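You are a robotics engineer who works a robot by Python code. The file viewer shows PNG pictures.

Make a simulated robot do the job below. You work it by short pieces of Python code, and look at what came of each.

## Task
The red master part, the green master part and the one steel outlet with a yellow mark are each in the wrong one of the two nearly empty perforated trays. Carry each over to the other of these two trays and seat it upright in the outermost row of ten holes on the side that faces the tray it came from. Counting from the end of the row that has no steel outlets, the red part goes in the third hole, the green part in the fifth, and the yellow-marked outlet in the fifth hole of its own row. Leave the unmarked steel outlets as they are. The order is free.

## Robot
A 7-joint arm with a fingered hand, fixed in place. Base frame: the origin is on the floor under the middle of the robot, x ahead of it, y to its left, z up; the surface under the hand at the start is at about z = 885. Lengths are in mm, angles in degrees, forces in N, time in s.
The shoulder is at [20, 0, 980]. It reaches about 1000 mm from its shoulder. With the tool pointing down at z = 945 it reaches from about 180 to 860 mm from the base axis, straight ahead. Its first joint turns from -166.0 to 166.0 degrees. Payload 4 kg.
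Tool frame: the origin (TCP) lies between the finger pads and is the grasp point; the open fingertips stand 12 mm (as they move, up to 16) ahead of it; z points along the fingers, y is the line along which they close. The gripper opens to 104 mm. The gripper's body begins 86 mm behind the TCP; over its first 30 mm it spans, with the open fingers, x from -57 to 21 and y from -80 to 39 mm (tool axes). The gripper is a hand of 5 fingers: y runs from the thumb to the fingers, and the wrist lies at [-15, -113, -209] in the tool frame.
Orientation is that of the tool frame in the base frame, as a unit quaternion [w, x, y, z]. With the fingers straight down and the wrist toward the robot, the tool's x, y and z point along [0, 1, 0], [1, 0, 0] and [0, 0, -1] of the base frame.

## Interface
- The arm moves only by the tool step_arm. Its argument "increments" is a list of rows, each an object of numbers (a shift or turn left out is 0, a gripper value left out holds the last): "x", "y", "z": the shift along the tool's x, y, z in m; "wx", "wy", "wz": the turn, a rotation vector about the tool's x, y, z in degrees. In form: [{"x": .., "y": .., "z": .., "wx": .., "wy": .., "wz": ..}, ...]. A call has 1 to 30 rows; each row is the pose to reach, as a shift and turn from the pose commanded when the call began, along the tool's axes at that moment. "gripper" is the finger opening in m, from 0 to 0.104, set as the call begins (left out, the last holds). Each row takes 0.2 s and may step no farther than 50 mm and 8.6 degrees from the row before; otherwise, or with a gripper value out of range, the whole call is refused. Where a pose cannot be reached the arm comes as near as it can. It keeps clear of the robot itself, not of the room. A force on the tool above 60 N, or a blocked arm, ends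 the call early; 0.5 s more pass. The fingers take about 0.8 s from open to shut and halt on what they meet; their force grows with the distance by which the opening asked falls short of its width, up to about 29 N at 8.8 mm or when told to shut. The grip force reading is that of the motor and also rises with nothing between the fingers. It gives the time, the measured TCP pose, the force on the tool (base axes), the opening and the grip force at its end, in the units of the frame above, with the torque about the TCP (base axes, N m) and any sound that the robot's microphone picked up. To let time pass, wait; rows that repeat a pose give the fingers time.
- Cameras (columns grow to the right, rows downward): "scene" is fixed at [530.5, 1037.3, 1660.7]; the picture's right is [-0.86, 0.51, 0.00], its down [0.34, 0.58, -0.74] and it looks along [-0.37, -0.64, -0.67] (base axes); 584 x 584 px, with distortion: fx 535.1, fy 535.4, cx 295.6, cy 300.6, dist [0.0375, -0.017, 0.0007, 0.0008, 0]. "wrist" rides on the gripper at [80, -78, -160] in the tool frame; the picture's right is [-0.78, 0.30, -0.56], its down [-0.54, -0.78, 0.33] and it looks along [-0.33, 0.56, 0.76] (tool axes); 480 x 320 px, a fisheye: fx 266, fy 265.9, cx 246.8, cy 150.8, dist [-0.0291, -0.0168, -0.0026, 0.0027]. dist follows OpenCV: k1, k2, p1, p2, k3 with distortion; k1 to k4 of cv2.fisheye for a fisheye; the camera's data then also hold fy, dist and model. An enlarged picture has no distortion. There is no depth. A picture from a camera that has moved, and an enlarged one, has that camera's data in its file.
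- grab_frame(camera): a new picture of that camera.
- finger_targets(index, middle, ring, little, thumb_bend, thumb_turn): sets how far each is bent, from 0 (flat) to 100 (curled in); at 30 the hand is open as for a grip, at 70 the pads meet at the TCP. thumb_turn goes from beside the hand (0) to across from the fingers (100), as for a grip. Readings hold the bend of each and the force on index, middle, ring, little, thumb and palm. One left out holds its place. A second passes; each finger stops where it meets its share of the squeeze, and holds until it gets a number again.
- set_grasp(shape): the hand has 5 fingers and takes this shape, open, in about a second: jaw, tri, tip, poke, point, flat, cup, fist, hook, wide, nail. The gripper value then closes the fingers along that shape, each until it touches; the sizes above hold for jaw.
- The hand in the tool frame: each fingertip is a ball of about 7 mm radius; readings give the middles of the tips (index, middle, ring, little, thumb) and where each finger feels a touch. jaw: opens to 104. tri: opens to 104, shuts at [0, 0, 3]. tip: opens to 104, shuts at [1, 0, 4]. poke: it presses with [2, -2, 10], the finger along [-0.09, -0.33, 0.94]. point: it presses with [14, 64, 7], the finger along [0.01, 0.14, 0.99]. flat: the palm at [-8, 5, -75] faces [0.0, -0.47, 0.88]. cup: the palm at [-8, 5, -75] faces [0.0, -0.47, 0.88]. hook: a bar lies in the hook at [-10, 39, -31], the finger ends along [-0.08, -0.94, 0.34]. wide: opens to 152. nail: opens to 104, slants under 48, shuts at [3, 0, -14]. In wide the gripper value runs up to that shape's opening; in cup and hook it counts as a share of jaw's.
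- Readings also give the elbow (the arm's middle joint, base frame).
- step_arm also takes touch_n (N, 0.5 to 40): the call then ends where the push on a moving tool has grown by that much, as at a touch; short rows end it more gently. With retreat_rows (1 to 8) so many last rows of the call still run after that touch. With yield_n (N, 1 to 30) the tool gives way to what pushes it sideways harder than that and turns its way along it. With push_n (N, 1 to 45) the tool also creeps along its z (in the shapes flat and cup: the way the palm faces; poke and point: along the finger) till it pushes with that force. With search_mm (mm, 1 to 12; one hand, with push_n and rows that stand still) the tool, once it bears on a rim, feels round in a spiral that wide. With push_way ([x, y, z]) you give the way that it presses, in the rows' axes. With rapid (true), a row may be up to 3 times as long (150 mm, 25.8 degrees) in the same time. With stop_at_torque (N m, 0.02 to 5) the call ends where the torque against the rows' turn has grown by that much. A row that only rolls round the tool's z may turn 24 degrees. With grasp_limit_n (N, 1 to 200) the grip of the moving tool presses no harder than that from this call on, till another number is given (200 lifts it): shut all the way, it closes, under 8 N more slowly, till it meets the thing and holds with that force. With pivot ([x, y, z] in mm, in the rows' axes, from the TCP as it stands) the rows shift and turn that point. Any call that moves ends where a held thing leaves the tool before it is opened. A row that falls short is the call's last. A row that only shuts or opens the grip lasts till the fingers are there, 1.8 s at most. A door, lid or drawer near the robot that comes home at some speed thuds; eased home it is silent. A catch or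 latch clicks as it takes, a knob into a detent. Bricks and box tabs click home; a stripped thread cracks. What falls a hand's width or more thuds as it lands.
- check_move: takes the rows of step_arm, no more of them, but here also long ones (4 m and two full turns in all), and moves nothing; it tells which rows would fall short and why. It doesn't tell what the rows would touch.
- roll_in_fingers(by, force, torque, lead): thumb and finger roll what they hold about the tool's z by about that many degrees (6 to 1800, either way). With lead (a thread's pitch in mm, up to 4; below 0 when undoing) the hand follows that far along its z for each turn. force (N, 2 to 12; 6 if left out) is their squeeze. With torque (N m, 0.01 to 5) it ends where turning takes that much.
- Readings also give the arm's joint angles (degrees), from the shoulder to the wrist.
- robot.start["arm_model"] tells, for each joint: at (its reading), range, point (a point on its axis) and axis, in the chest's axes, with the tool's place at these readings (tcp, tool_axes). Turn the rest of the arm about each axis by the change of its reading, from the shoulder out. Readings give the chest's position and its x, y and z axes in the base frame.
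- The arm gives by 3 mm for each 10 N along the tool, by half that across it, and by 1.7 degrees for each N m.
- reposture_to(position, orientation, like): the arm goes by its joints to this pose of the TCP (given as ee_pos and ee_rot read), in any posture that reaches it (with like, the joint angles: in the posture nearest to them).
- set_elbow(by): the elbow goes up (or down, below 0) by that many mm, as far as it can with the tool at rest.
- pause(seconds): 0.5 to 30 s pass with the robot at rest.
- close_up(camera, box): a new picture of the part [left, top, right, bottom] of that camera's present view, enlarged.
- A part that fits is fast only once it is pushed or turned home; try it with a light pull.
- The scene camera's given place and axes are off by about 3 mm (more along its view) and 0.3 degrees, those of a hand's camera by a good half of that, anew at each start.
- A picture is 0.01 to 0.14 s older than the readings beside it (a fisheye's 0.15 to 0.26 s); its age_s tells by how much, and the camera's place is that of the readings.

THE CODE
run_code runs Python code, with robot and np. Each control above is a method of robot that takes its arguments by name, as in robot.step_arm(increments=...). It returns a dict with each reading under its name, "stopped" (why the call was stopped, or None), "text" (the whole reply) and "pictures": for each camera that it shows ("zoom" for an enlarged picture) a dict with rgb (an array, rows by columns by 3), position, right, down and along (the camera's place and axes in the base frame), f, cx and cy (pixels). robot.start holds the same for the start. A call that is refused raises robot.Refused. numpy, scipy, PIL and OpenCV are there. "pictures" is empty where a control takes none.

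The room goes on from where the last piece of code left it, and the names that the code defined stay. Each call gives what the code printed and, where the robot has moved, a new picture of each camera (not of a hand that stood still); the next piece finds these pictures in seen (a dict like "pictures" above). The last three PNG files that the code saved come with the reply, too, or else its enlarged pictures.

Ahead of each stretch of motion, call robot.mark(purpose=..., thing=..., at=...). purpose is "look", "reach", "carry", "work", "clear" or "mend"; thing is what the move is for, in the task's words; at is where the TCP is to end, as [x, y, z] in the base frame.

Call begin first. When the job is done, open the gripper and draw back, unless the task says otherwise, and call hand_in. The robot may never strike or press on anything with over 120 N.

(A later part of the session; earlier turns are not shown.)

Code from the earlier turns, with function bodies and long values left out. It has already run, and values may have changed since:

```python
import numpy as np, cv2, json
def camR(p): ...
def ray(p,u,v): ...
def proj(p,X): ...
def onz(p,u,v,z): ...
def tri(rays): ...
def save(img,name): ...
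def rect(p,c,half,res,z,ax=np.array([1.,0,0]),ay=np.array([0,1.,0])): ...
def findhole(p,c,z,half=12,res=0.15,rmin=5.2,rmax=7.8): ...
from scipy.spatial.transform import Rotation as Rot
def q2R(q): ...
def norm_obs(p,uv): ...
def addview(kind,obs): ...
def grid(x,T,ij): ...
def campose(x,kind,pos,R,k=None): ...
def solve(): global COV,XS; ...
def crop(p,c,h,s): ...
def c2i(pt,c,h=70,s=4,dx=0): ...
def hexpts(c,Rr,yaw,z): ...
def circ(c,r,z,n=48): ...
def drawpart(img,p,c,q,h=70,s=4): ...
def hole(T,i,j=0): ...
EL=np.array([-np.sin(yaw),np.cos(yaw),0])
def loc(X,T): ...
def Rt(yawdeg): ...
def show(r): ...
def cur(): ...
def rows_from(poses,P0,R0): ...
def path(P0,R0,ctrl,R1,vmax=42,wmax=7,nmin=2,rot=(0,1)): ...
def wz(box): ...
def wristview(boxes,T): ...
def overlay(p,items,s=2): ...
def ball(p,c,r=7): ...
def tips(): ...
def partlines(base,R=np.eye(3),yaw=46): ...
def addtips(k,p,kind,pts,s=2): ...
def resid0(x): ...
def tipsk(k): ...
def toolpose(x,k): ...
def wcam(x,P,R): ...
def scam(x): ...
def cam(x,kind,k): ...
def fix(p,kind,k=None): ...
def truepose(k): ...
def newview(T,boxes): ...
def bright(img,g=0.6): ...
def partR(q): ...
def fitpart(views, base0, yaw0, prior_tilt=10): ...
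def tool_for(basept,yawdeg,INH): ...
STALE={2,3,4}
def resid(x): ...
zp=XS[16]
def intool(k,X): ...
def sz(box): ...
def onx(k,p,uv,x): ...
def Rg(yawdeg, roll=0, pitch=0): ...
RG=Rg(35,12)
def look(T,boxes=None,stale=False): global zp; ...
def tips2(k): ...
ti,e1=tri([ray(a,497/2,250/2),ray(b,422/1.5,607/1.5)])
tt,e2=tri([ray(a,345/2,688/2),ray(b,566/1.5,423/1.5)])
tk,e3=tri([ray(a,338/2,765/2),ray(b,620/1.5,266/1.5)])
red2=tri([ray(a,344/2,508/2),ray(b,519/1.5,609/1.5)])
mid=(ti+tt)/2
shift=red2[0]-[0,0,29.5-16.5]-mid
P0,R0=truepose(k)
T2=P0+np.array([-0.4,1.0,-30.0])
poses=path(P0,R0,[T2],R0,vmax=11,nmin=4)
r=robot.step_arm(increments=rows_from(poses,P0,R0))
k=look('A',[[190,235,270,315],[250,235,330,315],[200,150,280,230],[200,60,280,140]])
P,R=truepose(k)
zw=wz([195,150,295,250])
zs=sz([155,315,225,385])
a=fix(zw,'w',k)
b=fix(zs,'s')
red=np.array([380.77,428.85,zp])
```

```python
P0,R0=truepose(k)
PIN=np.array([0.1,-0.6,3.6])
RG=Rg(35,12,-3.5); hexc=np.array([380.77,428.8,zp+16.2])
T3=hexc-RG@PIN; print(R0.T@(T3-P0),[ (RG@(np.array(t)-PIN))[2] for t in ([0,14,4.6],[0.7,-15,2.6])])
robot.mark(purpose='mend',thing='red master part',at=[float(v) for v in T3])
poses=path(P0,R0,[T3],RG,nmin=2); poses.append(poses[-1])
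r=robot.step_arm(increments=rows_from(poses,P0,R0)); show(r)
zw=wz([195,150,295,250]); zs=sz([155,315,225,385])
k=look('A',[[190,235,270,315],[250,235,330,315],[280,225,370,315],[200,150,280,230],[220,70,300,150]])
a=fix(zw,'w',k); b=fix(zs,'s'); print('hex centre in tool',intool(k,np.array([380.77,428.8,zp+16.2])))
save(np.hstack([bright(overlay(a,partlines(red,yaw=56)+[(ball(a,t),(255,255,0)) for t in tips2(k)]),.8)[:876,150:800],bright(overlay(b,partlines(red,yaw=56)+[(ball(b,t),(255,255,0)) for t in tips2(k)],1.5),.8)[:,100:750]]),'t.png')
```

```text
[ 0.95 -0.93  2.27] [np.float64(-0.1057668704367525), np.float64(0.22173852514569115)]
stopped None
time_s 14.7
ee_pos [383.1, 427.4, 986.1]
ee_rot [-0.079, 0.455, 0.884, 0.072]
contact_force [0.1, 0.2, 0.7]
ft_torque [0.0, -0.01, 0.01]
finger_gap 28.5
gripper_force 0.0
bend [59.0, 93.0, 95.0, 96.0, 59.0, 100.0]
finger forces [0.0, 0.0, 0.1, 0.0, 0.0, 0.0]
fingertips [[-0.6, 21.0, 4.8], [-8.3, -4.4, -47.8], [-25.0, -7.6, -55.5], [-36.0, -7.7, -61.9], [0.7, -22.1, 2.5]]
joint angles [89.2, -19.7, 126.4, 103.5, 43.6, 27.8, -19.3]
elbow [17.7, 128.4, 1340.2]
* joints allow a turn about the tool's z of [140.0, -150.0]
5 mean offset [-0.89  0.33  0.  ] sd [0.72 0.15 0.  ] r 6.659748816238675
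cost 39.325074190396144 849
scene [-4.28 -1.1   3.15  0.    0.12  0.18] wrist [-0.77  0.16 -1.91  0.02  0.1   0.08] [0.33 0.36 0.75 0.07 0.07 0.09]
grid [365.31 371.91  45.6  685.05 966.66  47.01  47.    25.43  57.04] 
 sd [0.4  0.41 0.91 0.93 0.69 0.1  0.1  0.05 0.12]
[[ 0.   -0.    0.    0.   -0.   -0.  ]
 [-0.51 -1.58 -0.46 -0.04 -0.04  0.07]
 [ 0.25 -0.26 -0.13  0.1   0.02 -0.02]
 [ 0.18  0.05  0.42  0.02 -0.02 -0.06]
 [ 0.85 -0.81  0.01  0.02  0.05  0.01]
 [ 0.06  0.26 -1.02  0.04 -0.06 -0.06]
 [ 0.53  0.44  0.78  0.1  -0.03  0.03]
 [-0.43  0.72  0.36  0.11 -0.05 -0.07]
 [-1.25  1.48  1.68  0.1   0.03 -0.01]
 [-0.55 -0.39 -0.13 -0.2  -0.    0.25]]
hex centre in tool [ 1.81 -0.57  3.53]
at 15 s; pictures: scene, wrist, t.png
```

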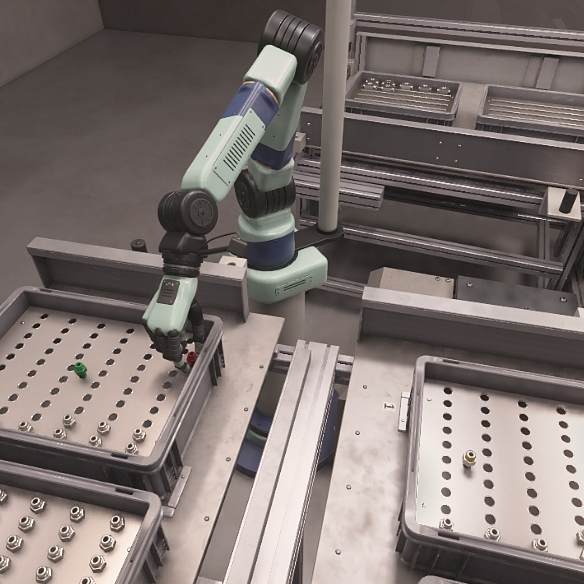

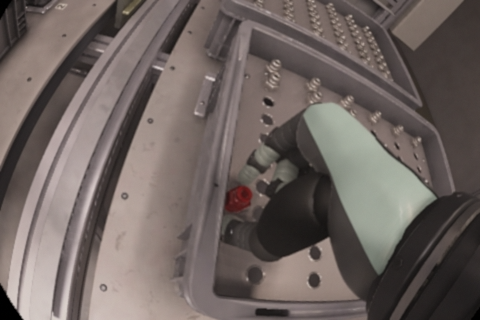

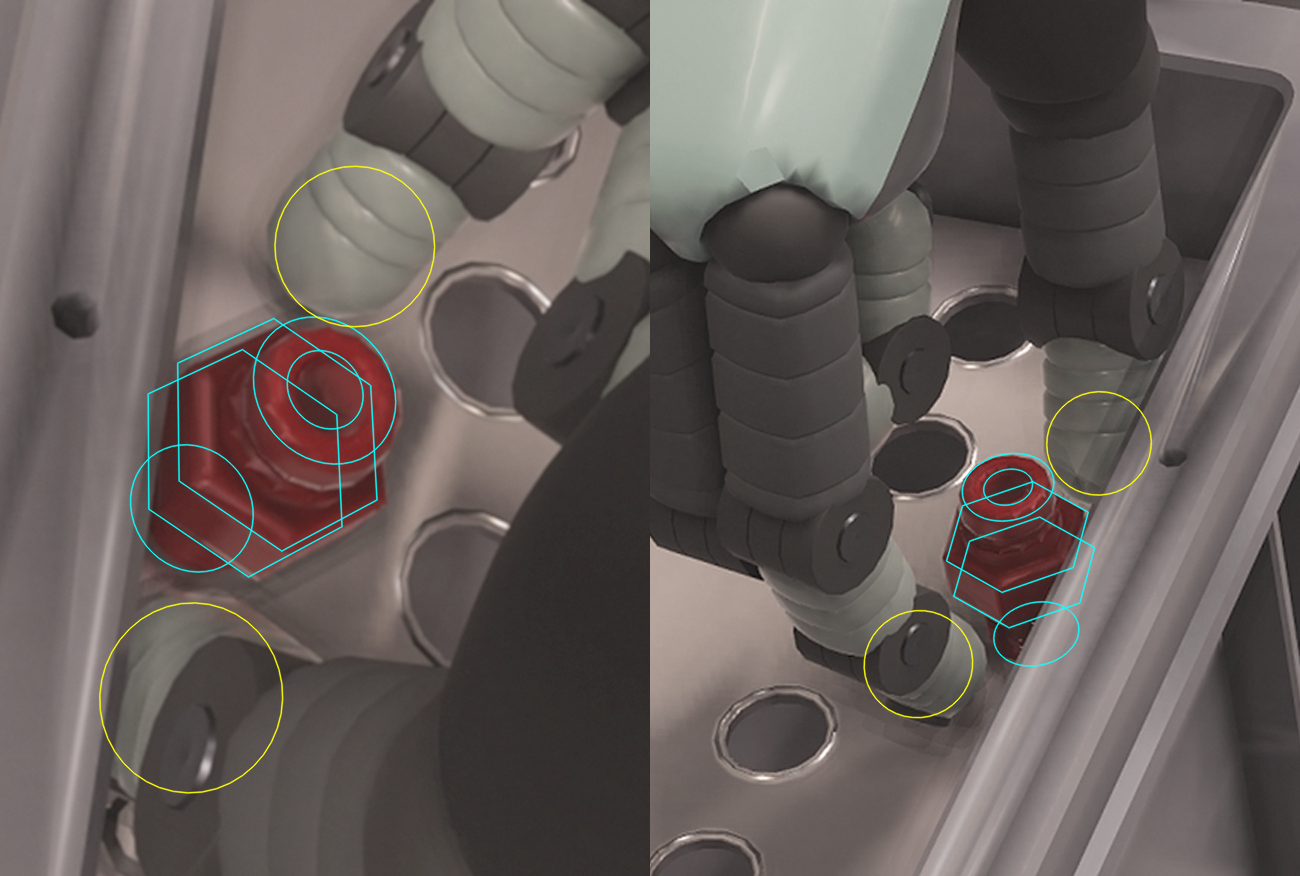

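```python
STALE.add(k)
r=robot.step_arm(increments=[dict(x=0.0)],gripper=0.0,grasp_limit_n=7.9); show(r)
zw=wz([200,160,280,240]); zs=sz([165,330,215,380])
k=look('A',[[190,235,270,315],[250,235,330,315],[280,225,370,315],[200,150,280,230],[220,70,300,150]])
a=fix(zw,'w',k); b=fix(zs,'s'); print('hex centre in tool',intool(k,np.array([380.77,428.8,zp+16.2])))
save(bright(overlay(a,[]),.7),'t.png'); save(bright(overlay(b,[],1.5),.7),'t2.png')
```

```text
stopped None
time_s 15.9
ee_pos [383.1, 427.5, 986.1]
ee_rot [-0.079, 0.455, 0.884, 0.072]
contact_force [0.1, 0.0, -1.0]
ft_torque [-0.01, 0.04, 0.03]
finger_gap 14.3
gripper_force 7.7
bend [66.0, 95.0, 97.0, 98.0, 64.0, 100.0]
finger forces [6.8, 0.0, 0.0, 0.0, 6.9, 0.0]
fingertips [[1.7, 12.0, 3.5], [-8.7, -4.6, -49.7], [-25.6, -6.5, -58.2], [-36.3, -8.1, -63.7], [-0.4, -14.9, 2.7]]
joint angles [89.3, -19.7, 126.4, 103.4, 43.6, 27.8, -19.3]
elbow [17.7, 128.4, 1340.2]
* mean force [-0.02, 0.02, 0.0]
* touch [[0.8, 8.5, 3.8], None, None, None, [0.3, -8.6, 3.0]]
* joints allow a turn about the tool's z of [140.0, -150.0]
5 mean offset [ 0.13 -0.61  0.  ] sd [0.06 0.23 0.  ] r 6.678673769755198
cost 34.793051077649956 861
scene [-4.12 -1.19  3.49  0.    0.15  0.2 ] wrist [-0.81  0.32 -1.81 -0.02  0.09  0.04] [0.33 0.36 0.75 0.07 0.07 0.09]
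grid [365.44 371.81  45.65 684.71 966.65  47.04  47.03  25.42  57.03] 
 sd [0.4  0.41 0.91 0.93 0.69 0.1  0.1  0.05 0.12]
[[-0.    0.    0.   -0.    0.   -0.  ]
 [-0.38 -1.68 -0.5  -0.06  0.    0.11]
 [ 0.33 -0.27 -0.13  0.1   0.02 -0.02]
 [ 0.26  0.04  0.43  0.02 -0.02 -0.06]
 [ 0.85 -0.81  0.01  0.02  0.05  0.01]
 [ 0.13  0.2  -0.99  0.02 -0.04 -0.01]
 [ 0.55  0.28  0.79  0.05 -0.02  0.07]
 [-0.37  0.57  0.38  0.08 -0.05 -0.03]
 [-1.18  1.35  1.72  0.06  0.03  0.04]
 [-0.62  0.02  0.31 -0.01 -0.08  0.03]
 [-0.99  0.28 -0.23  0.02 -0.05  0.01]]
hex centre in tool [ 0.95 -0.67  3.26]
at 16 s; pictures: scene, wrist, t.png, t2.png
```

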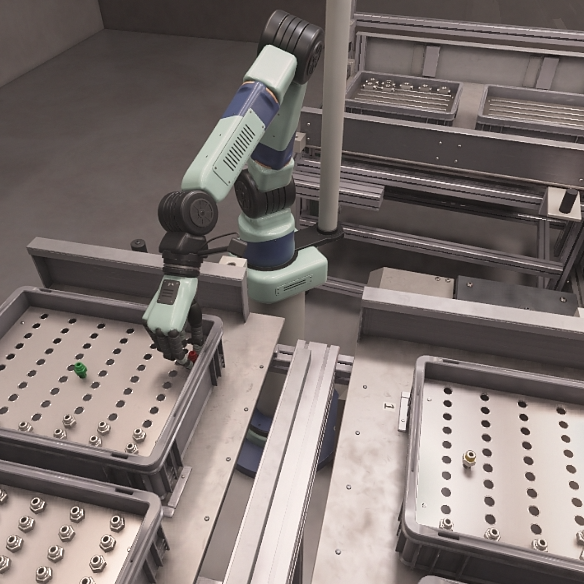

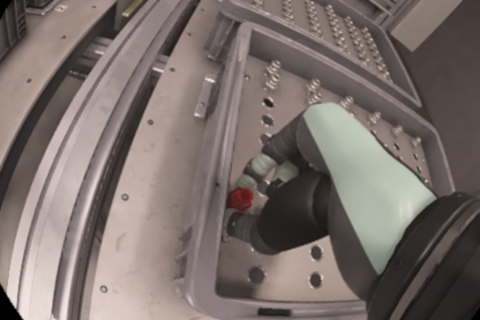

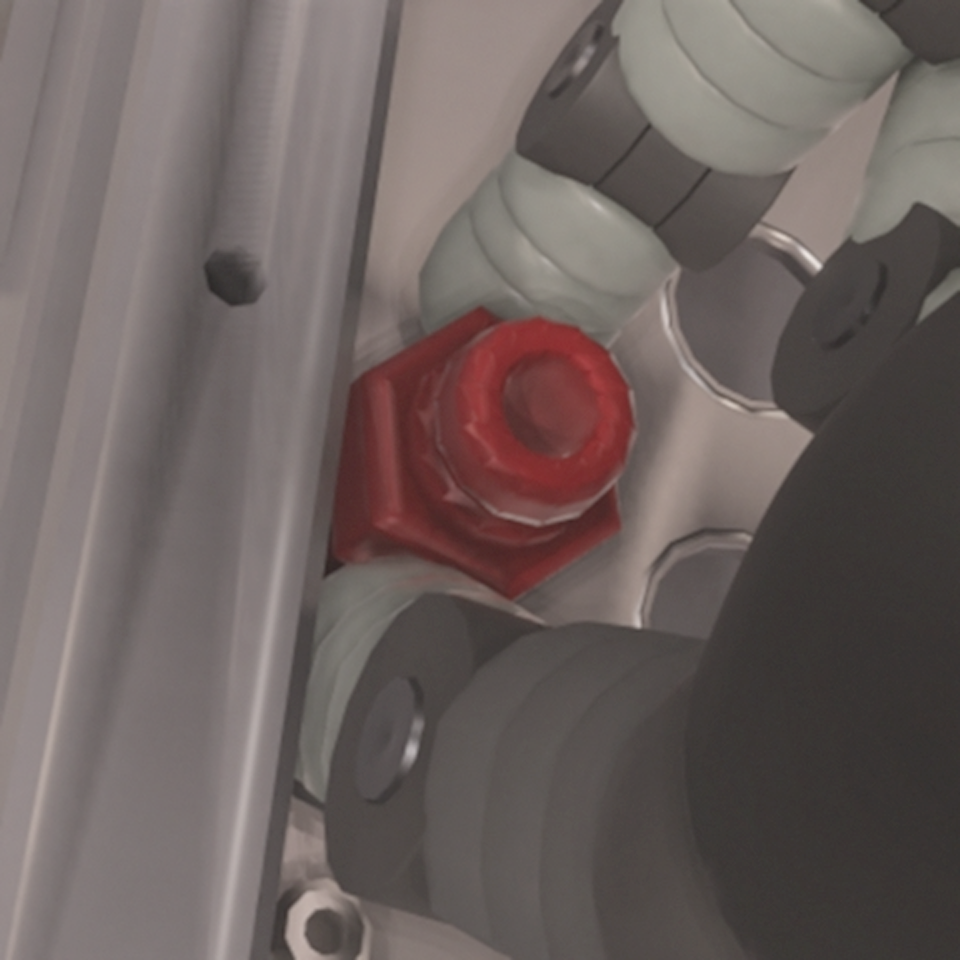

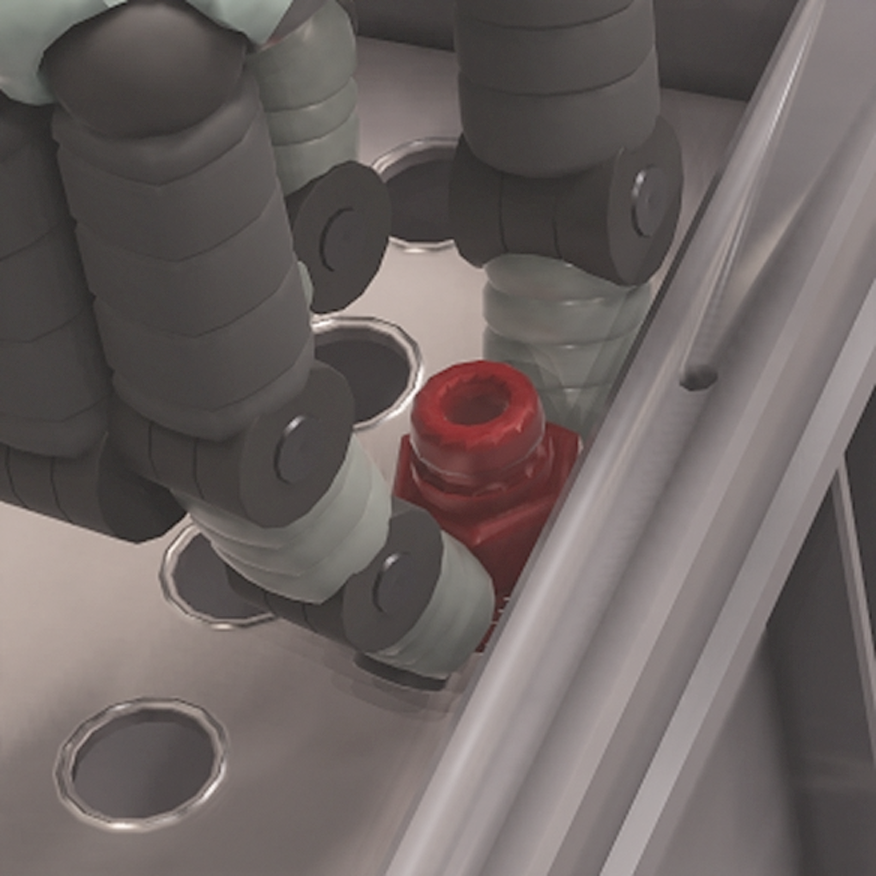

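```python
W0=zw
P0,R0=truepose(k); T4=P0+[0,0,5]-3*EL
robot.mark(purpose='mend',thing='red master part',at=[float(v) for v in T4])
poses=path(P0,R0,[T4],R0,nmin=2)
r=robot.step_arm(increments=rows_from(poses,P0,R0)); show(r)
W1=wz([200,160,280,240])
r=robot.pause(seconds=1.5); show(r)
W2=wz([200,160,280,240]); zs=sz([165,330,215,380])
save(np.hstack([bright(w['rgb'],.7) for w in (W0,W1,W2)]),'t.png'); save(bright(overlay(zs,[],1.5),.7),'t2.png')
```

```text
stopped None
time_s 16.8
ee_pos [384.8, 425.9, 991.3]
ee_rot [-0.079, 0.455, 0.884, 0.072]
contact_force [0.2, -0.8, -0.7]
ft_torque [-0.04, -0.01, 0.01]
finger_gap 10.9
gripper_force 8.0
bend [65.0, 100.0, 100.0, 100.0, 65.0, 100.0]
finger forces [7.2, 0.0, 0.0, 0.0, 7.3, 0.1]
fingertips [[1.7, 12.0, 3.5], [-8.0, -3.6, -57.4], [-24.7, -6.2, -64.4], [-36.6, -6.6, -69.4], [-0.4, -14.9, 2.7]]
joint angles [89.1, -19.4, 125.8, 103.1, 43.1, 28.5, -19.1]
elbow [16.4, 128.2, 1336.6]
* touch [[0.5, 7.9, 3.8], None, None, None, [0.4, -9.0, 3.4]]
* joints allow a turn about the tool's z of [140.0, -150.0]
stopped None
time_s 18.3
ee_pos [384.8, 425.9, 991.2]
ee_rot [-0.079, 0.455, 0.884, 0.072]
contact_force [0.3, -0.5, 0.4]
ft_torque [-0.03, 0.04, -0.02]
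finger_gap 11.0
gripper_force 8.1
bend [65.0, 100.0, 100.0, 100.0, 65.0, 100.0]
finger forces [7.3, 0.0, 0.1, 0.0, 7.3, 0.0]
fingertips [[1.7, 12.0, 3.5], [-7.7, -1.8, -57.6], [-25.0, -4.8, -65.0], [-36.7, -5.2, -71.5], [-0.4, -14.9, 2.7]]
joint angles [89.1, -19.4, 125.8, 103.1, 43.1, 28.5, -19.1]
elbow [16.4, 128.2, 1336.6]
* mean force [0.06, 0.0, -0.05]
* touch [[0.3, 8.2, 4.0], None, None, None, [-0.4, -8.4, 2.4]]
at 18 s; pictures: scene, wrist, t.png, t2.png
```

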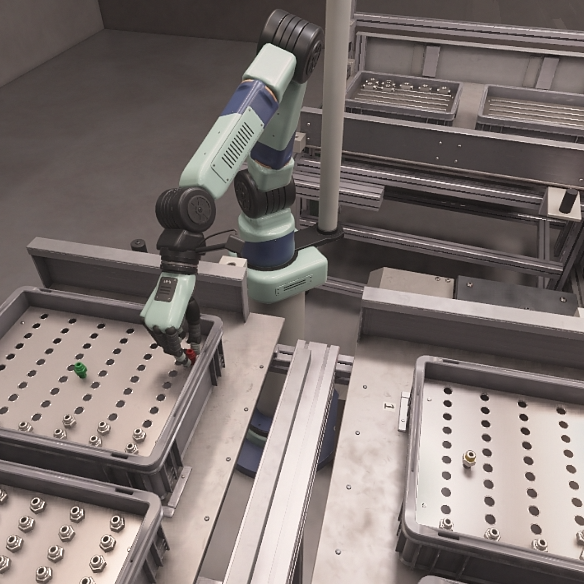

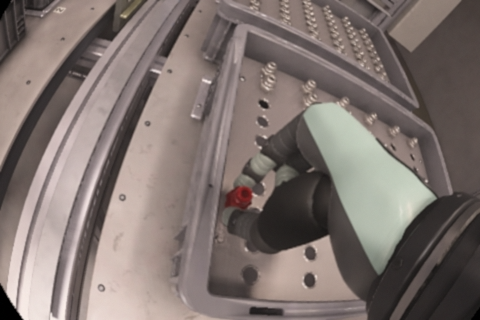

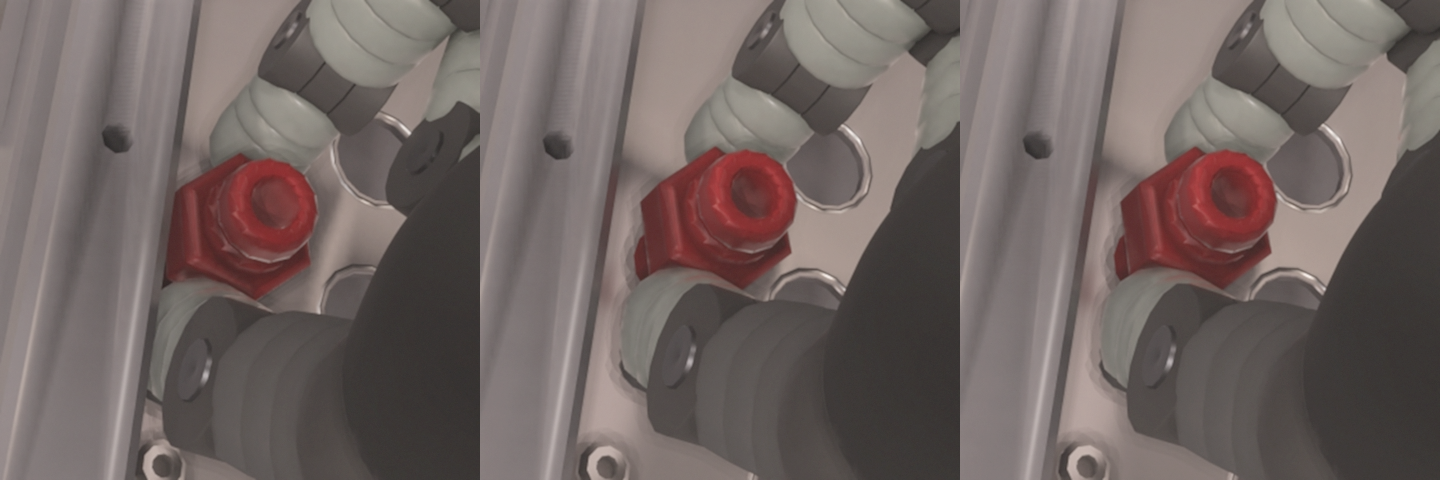

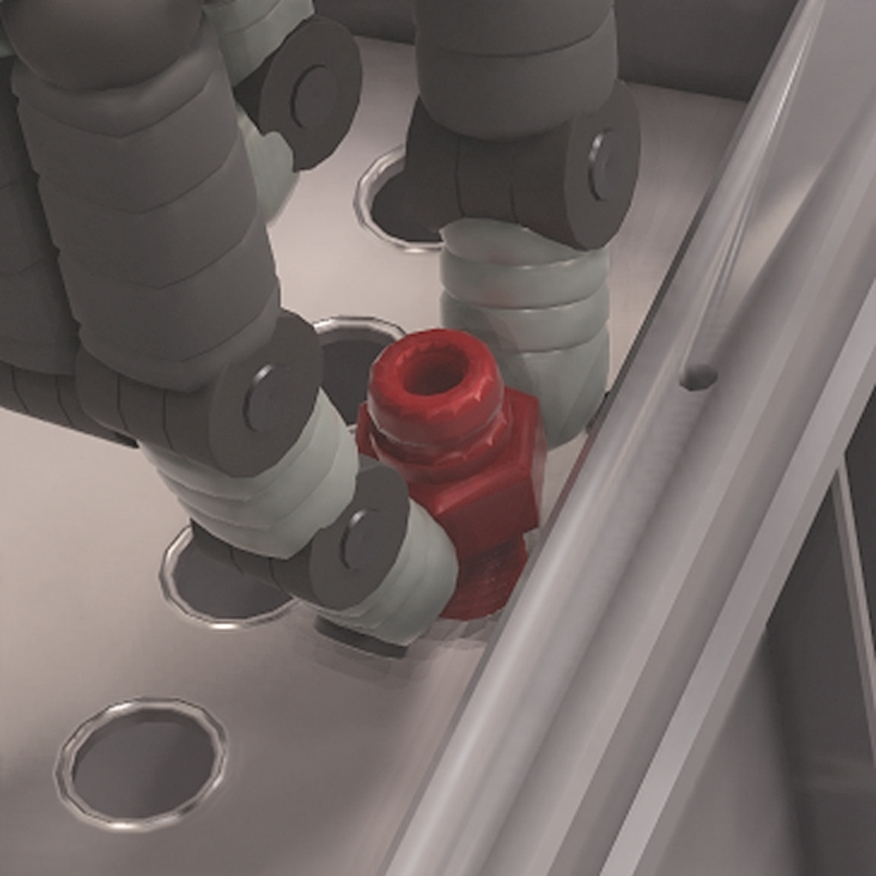

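```python
k=look('A',[[190,235,270,315],[250,235,330,315],[280,225,370,315],[200,150,280,230],[220,70,300,150]])
zw=wz([215,175,265,225]); a=fix(zw,'w',k); b=fix(zs,'s')
save(bright(overlay(a,[]),.6),'t.png'); save(bright(overlay(b,[],1.5),.55),'t2.png')
```

```text
5 mean offset [-0.15 -0.35  0.  ] sd [0.08 0.29 0.  ] r 6.689012675174018
cost 36.061688200566486 888
scene [-4.11 -1.23  3.65  0.    0.15  0.2 ] wrist [-0.81  0.32 -1.74 -0.02  0.09  0.04] [0.33 0.36 0.73 0.07 0.07 0.08]
grid [365.45 371.87  45.72 684.65 966.77  47.05  47.04  25.42  57.01] 
 sd [0.4  0.39 0.89 0.91 0.67 0.1  0.1  0.05 0.12]
[[-0.   -0.   -0.   -0.    0.   -0.  ]
 [-0.35 -1.63 -0.45 -0.06  0.    0.12]
 [ 0.31 -0.29 -0.11  0.1   0.02 -0.02]
 [ 0.24  0.02  0.45  0.02 -0.02 -0.06]
 [ 0.85 -0.81  0.01  0.02  0.05  0.01]
 [ 0.1   0.27 -0.88  0.02 -0.04 -0.01]
 [ 0.55  0.31  0.87  0.05 -0.02  0.08]
 [-0.36  0.61  0.48  0.08 -0.05 -0.02]
 [-1.18  1.39  1.82  0.06  0.03  0.04]
 [-0.62  0.02  0.31 -0.01 -0.08  0.03]
 [-0.98  0.31 -0.12  0.02 -0.06  0.01]
 [-0.63 -0.47 -0.48  0.02  0.01 -0.01]]
at 18 s; pictures: t.png, t2.png
```

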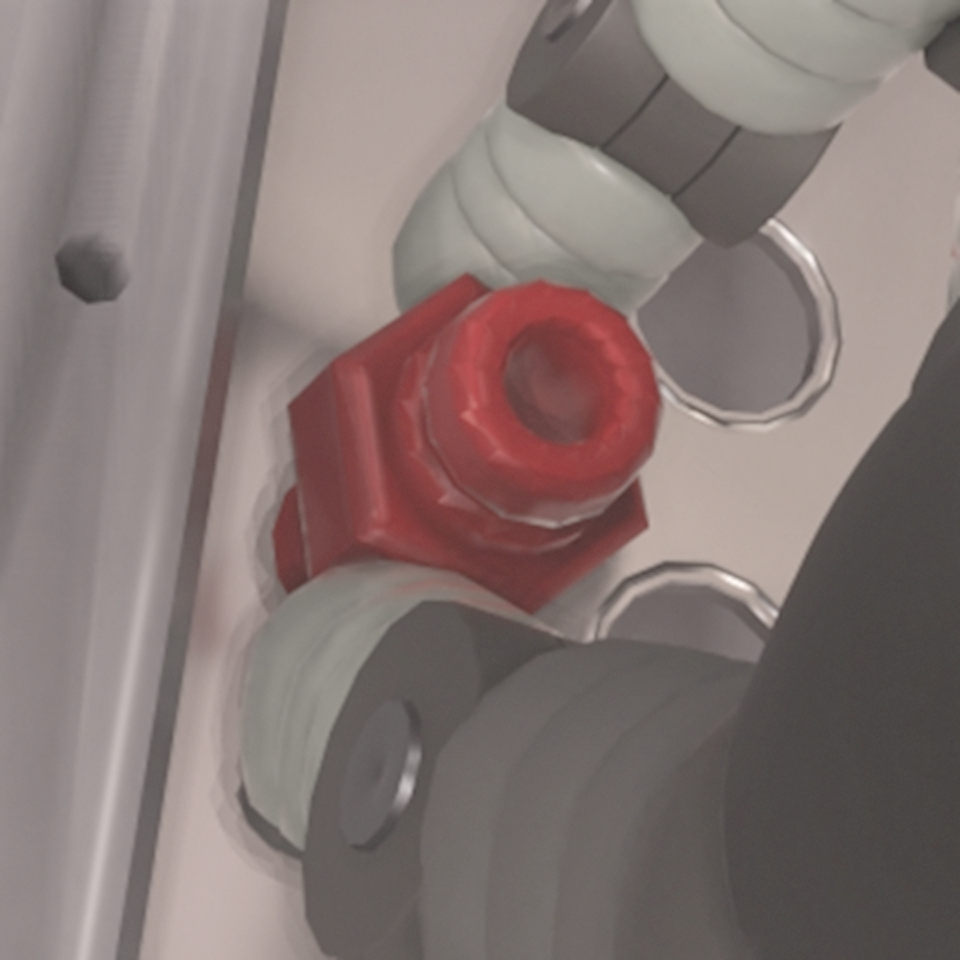

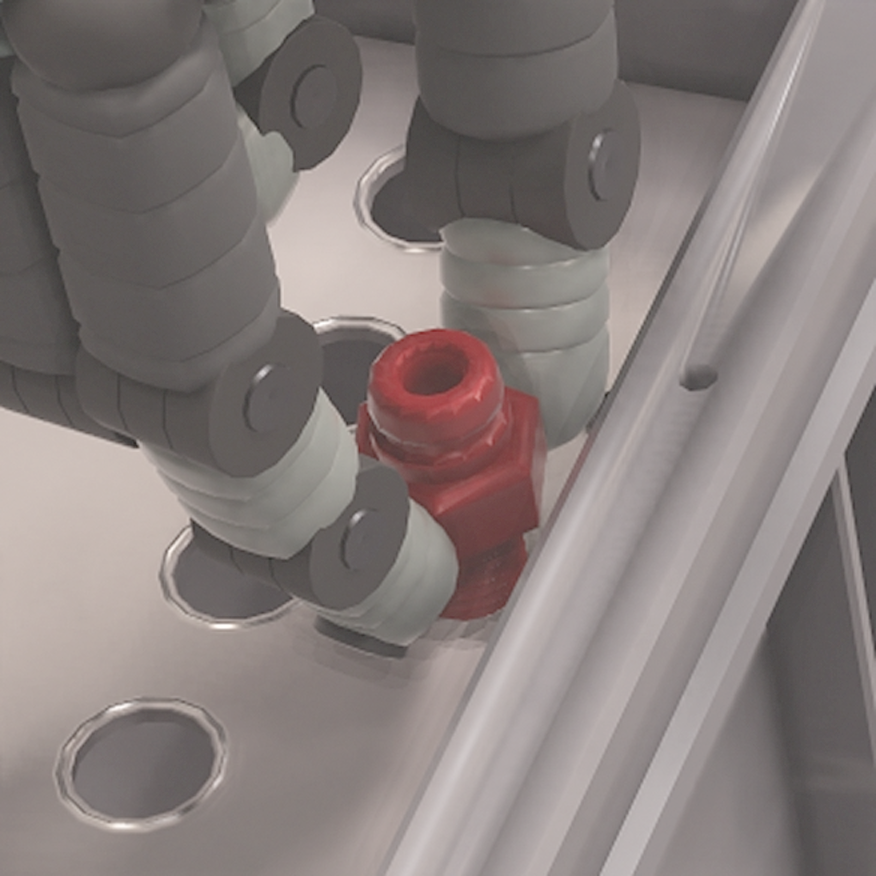

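```python
ow=dict(top=(558,380),hb=[(289,408)],ht=[(335,360),(468,274),(648,526),(530,615),(360,548)],stem=[(273,538),(278,575),(286,497)])
os_=dict(top=(437,371),ht=[(537,398),(529,472),(440,517),(357,445)],hb=[(540,524)],stem=[(526,565),(506,603),(470,619)])
b0=np.array([383,426.5,zp+5])
fitpart([(a,2,ow)],b0,65)
base,Rp,yw=fitpart([(a,2,ow),(b,1.5,os_)],b0,65)
P,R=truepose(k); INH=(R.T@(base-P),R.T@Rp[:,2]); print('stem end in tool',INH[0],'axis',INH[1]*100,'hex centre',INH[0]+16.2*INH[1])
save(np.hstack([bright(overlay(a,partlines(base,Rp,yw)))[200:700,200:750],bright(overlay(b,partlines(base,Rp,yw),1.5))[220:720,230:680]]),'t.png')
WREF=wz([200,160,280,240])
```

```text
fit [383.95 426.38 986.25   0.31  -0.27  64.23] sd [0.88 0.18 1.58 0.69 0.71 0.66] rms 0.19861448357362294 base [384.02 426.47 970.25]
fit [383.15 426.46 987.61   1.26  -0.74  66.78] sd [0.07 0.08 0.12 0.49 0.45 0.49] rms 0.6039104718504751 base [383.36 426.81 971.61]
stem end in tool [-2.35 -0.93 19.01] axis [ 19.46   3.23 -98.03] hex centre [ 0.8  -0.41  3.12]
at 18 s; pictures: t.png
```

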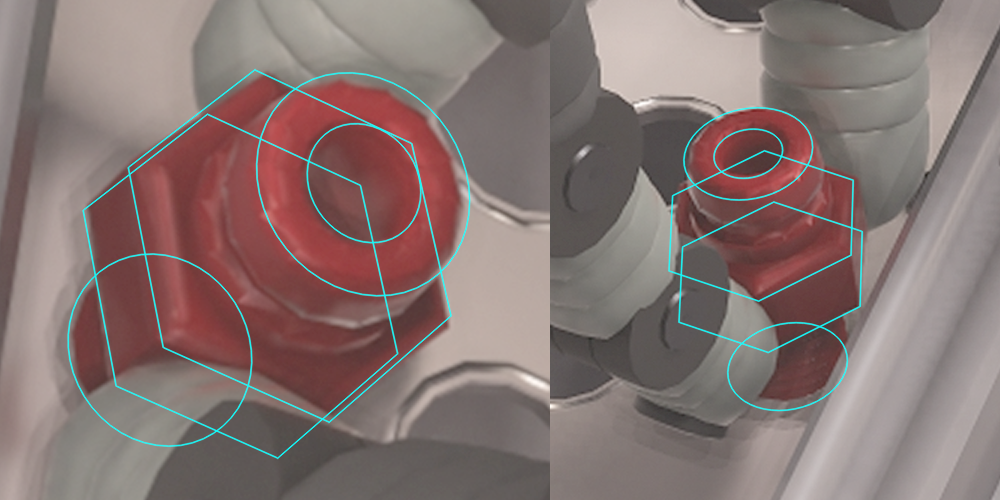

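```python
os_['ht']=os_['ht'][:3]
base,Rp,yw=fitpart([(a,2,ow),(b,1.5,os_)],b0,65)
P,R=truepose(k); INH=(R.T@(base-P),R.T@Rp[:,2]); print('stem end in tool',INH[0],'axis',INH[1]*100,'hex centre',INH[0]+16.2*INH[1])
zh=fix(sz([125,280,222,377]),'s')
guess=[(-9,14,-38),(-27,12,-39),(-45,3,-44)]
save(bright(overlay(zh,[(ball(zh,P+R@np.array(g),9),(255,255,0)) for g in guess],2),.6),'t.png')
save(bright(cv2.resize(wz([230,110,350,230])['rgb'],None,fx=2,fy=2),.6),'t2.png')
```

```text
fit [382.83 426.26 988.15  -0.09  -0.98  64.41] sd [0.08 0.08 0.12 0.48 0.46 0.53] rms 0.22355997146530482 base [383.1  426.23 972.15]
stem end in tool [-2.55 -1.44 18.39] axis [ 21.58   4.25 -97.55] hex centre [ 0.94 -0.75  2.58]
at 18 s; pictures: t.png, t2.png
```

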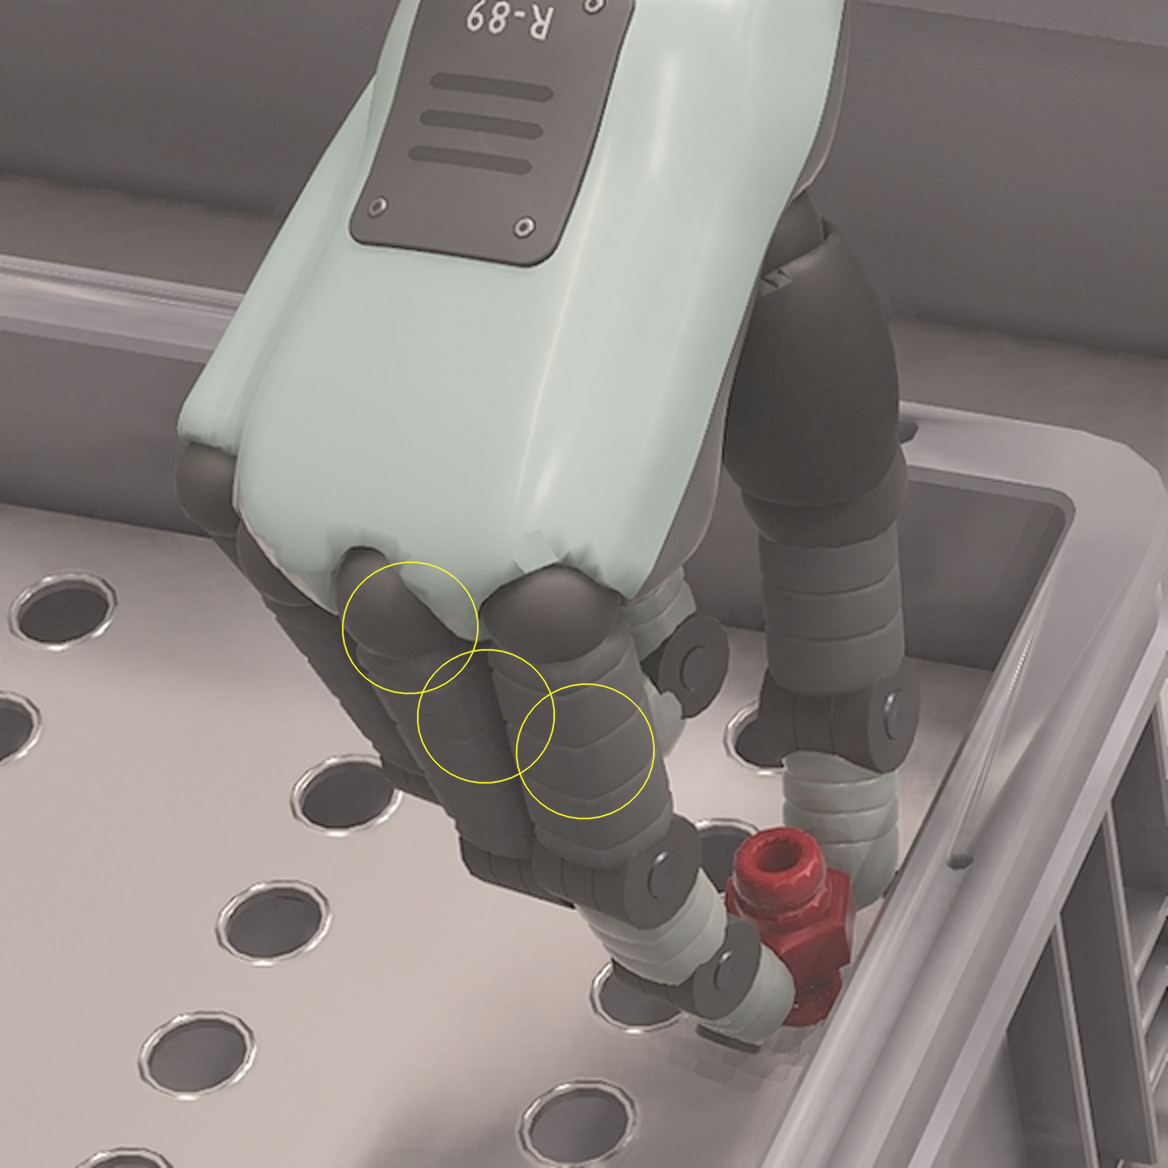

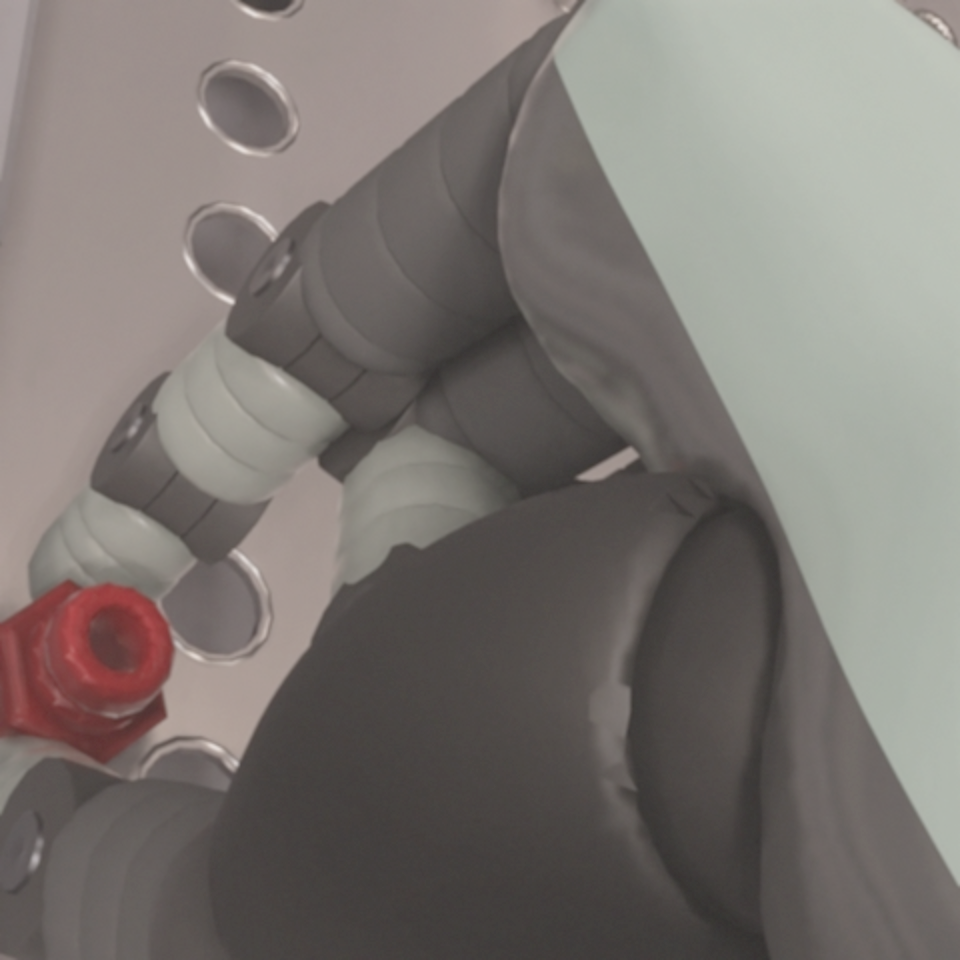

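```python
def tool_for(basept,Rn,INH):
    ax=Rn@INH[1]; v=np.cross(ax,[0,0,1.]); R=Rot.from_rotvec(v/np.linalg.norm(v)*np.arcsin(np.linalg.norm(v))).as_matrix()@Rn
    return basept-R@INH[0],R
P0,R0=truepose(k)
T1,R1=tool_for(hole('B',2)+[0,0,10],Rg(92,12,-3.5),INH)
poses=path(P0,R0,[P0+[0,0,80],P0+[0,0,125],T1+[15,-14,115],T1+[0,0,80],T1],R1,vmax=42,rot=(.08,.86)); poses.append(poses[-1])
for P,R in poses: e=P+R@INH[0]; print(np.round(loc(e,'A')),np.round(loc(e,'B')[1]))
rows=rows_from(poses,P0,R0)
c=robot.check_move(increments=rows); print(c['text'])
assert 'every row is in reach' in c['text']
robot.mark(purpose='carry',thing='red master part',at=[float(v) for v in T1])
r=robot.step_arm(increments=rows); show(r)
W3=wz([200,160,280,240]); save(np.hstack([bright(w['rgb'],.7) for w in (WREF,W3)]),'t.png')
```

```text
[52. 24. 10.] -423.0
[52. 24. 22.] -423.0
[52. 27. 40.] -420.0
[52. 39. 62.] -408.0
[53. 63. 80.] -384.0
[53. 95. 92.] -352.0
[ 54. 132. 100.] -316.0
[ 55. 171. 105.] -276.0
[ 56. 212. 107.] -235.0
[ 57. 254. 107.] -193.0
[ 58. 295. 105.] -152.0
[ 59. 334. 100.] -113.0
[ 60. 371.  93.] -76.0
[ 61. 403.  81.] -44.0
[ 61. 428.  65.] -19.0
[ 62. 442.  45.] -5.0
[ 62. 447.  26.] -1.0
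[ 62. 447.  14.] -0.0
[ 62. 447.  10.] 0.0
[ 62. 447.  10.] 0.0
every row is in reach
fingertips at the last pose, as now bent (base frame): [[80.0, 736.0, 991.0], [102.0, 720.0, 1049.0], [120.0, 718.0, 1053.0], [133.0, 718.0, 1056.0], [82.0, 709.0, 991.0]]
stopped None
time_s 22.6
ee_pos [82.8, 724.2, 994.7]
ee_rot [-0.104, -0.018, 0.994, 0.021]
contact_force [0.5, 0.6, -0.2]
ft_torque [0.0, -0.02, 0.02]
finger_gap 13.1
gripper_force 8.0
bend [65.0, 100.0, 100.0, 100.0, 64.0, 100.0]
finger forces [7.0, 0.0, 0.1, 0.0, 7.1, 0.0]
fingertips [[1.7, 12.0, 3.5], [-7.7, -1.8, -57.6], [-25.0, -4.8, -65.0], [-36.7, -5.2, -71.5], [-0.4, -14.9, 2.7]]
joint angles [74.6, -50.7, 123.3, 62.0, 75.0, 60.6, -41.1]
elbow [-56.9, 281.7, 1221.5]
* touch [[0.7, 8.7, 3.9], None, None, None, [0.1, -10.5, 3.1]]
* joints allow a turn about the tool's z of [100.0, -70.0]
at 23 s; pictures: scene, wrist, t.png
```

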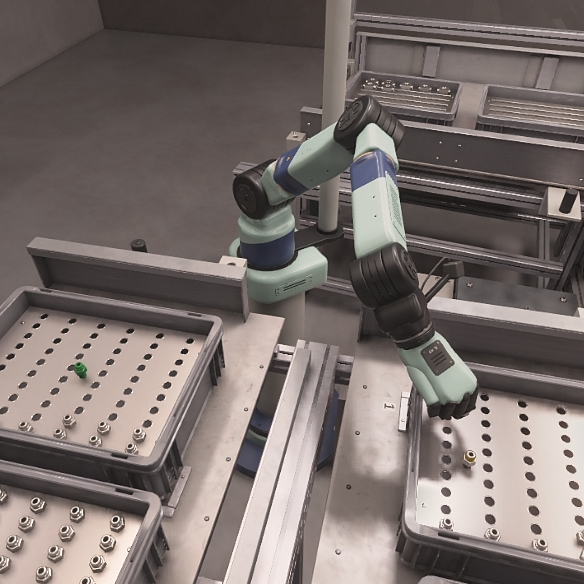

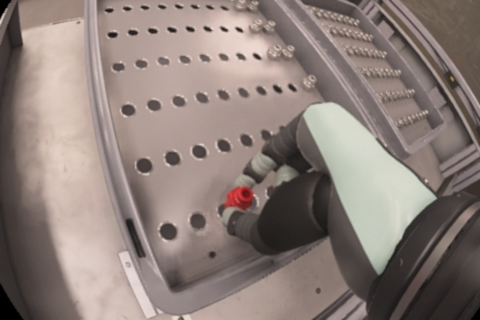

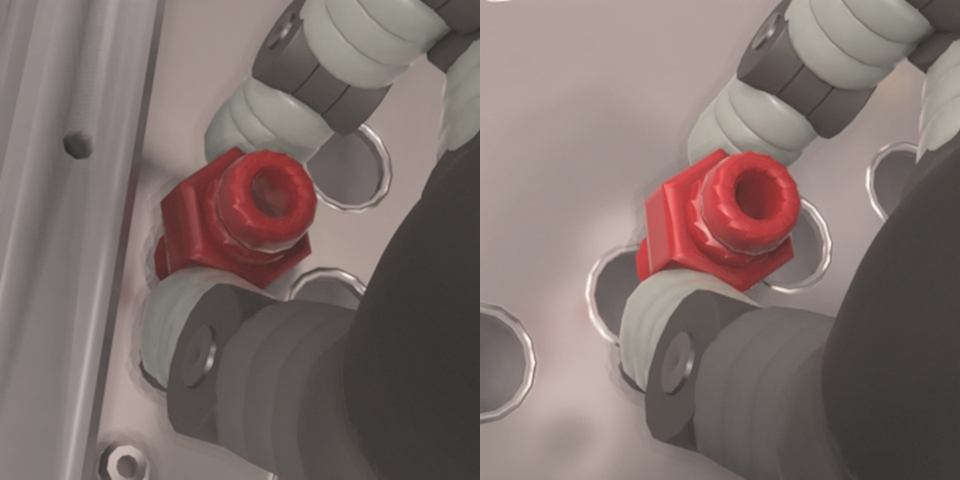

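```python
BOXB=[[140,175,240,275],[105,80,225,200],[190,70,290,170],[95,20,215,140]]
k=look('B',BOXB)
P,R=truepose(k); print(P,'cmd',T1,np.degrees(Rot.from_matrix(R@R1.T).as_rotvec()))
zw=wz([215,175,265,225]); a=fix(zw,'w',k)
base=P+R@INH[0]; print('stem end - hole',base-hole('B',2),'axis',R@INH[1]*100)
save(bright(overlay(a,[(circ(hole('B',2),6.7,zp),(255,255,0))]),.7),'t.png')
zs=fix(sz([395,340,492,437]),'s'); save(bright(overlay(zs,partlines(base)+[(circ(hole('B',2),6.7,zp),(255,255,0))],1.5),.7),'t2.png')
```

```text
28 mean offset [ 1.11 -2.35  0.  ] sd [0.12 0.06 0.  ] r 6.541966142090083
cost 40.78350021602332 984
scene [-4.35 -1.19  5.29  0.01  0.17  0.21] wrist [-0.88  0.28 -1.25  0.    0.07  0.05] [0.29 0.32 0.6  0.06 0.06 0.07]
grid [365.65 371.87  46.39 683.99 966.79  47.06  47.06  25.37  56.92] 
 sd [0.36 0.36 0.59 0.61 0.66 0.07 0.08 0.04 0.09]
[[ 0.   -0.    0.    0.    0.    0.  ]
 [-0.11 -1.47 -0.78 -0.04 -0.    0.14]
 [ 0.3  -0.25 -0.15  0.1   0.02 -0.02]
 [ 0.26  0.03  0.43  0.02 -0.02 -0.06]
 [ 0.85 -0.81  0.01  0.02  0.05  0.01]
 [ 0.    0.33 -0.79  0.03 -0.04  0.01]
 [ 0.63  0.16  0.74  0.07 -0.01  0.1 ]
 [-0.32  0.51  0.5   0.08 -0.05 -0.01]
 [-1.13  1.3   1.88  0.06  0.03  0.04]
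 [-0.62  0.02  0.31 -0.01 -0.08  0.03]
 [-0.94  0.22 -0.05  0.02 -0.06  0.01]
 [-0.59 -0.56 -0.42  0.01  0.01 -0.01]
 [ 0.02 -0.39  0.52  0.05 -0.01 -0.05]]
[ 82.82 723.81 995.22] cmd [ 81.82 722.55 995.32] [ 0.16 -0.6  -0.27]
stem end - hole [0.6  2.02 9.86] axis [-1.06 -0.27 99.99]
at 23 s; pictures: t.png, t2.png
```

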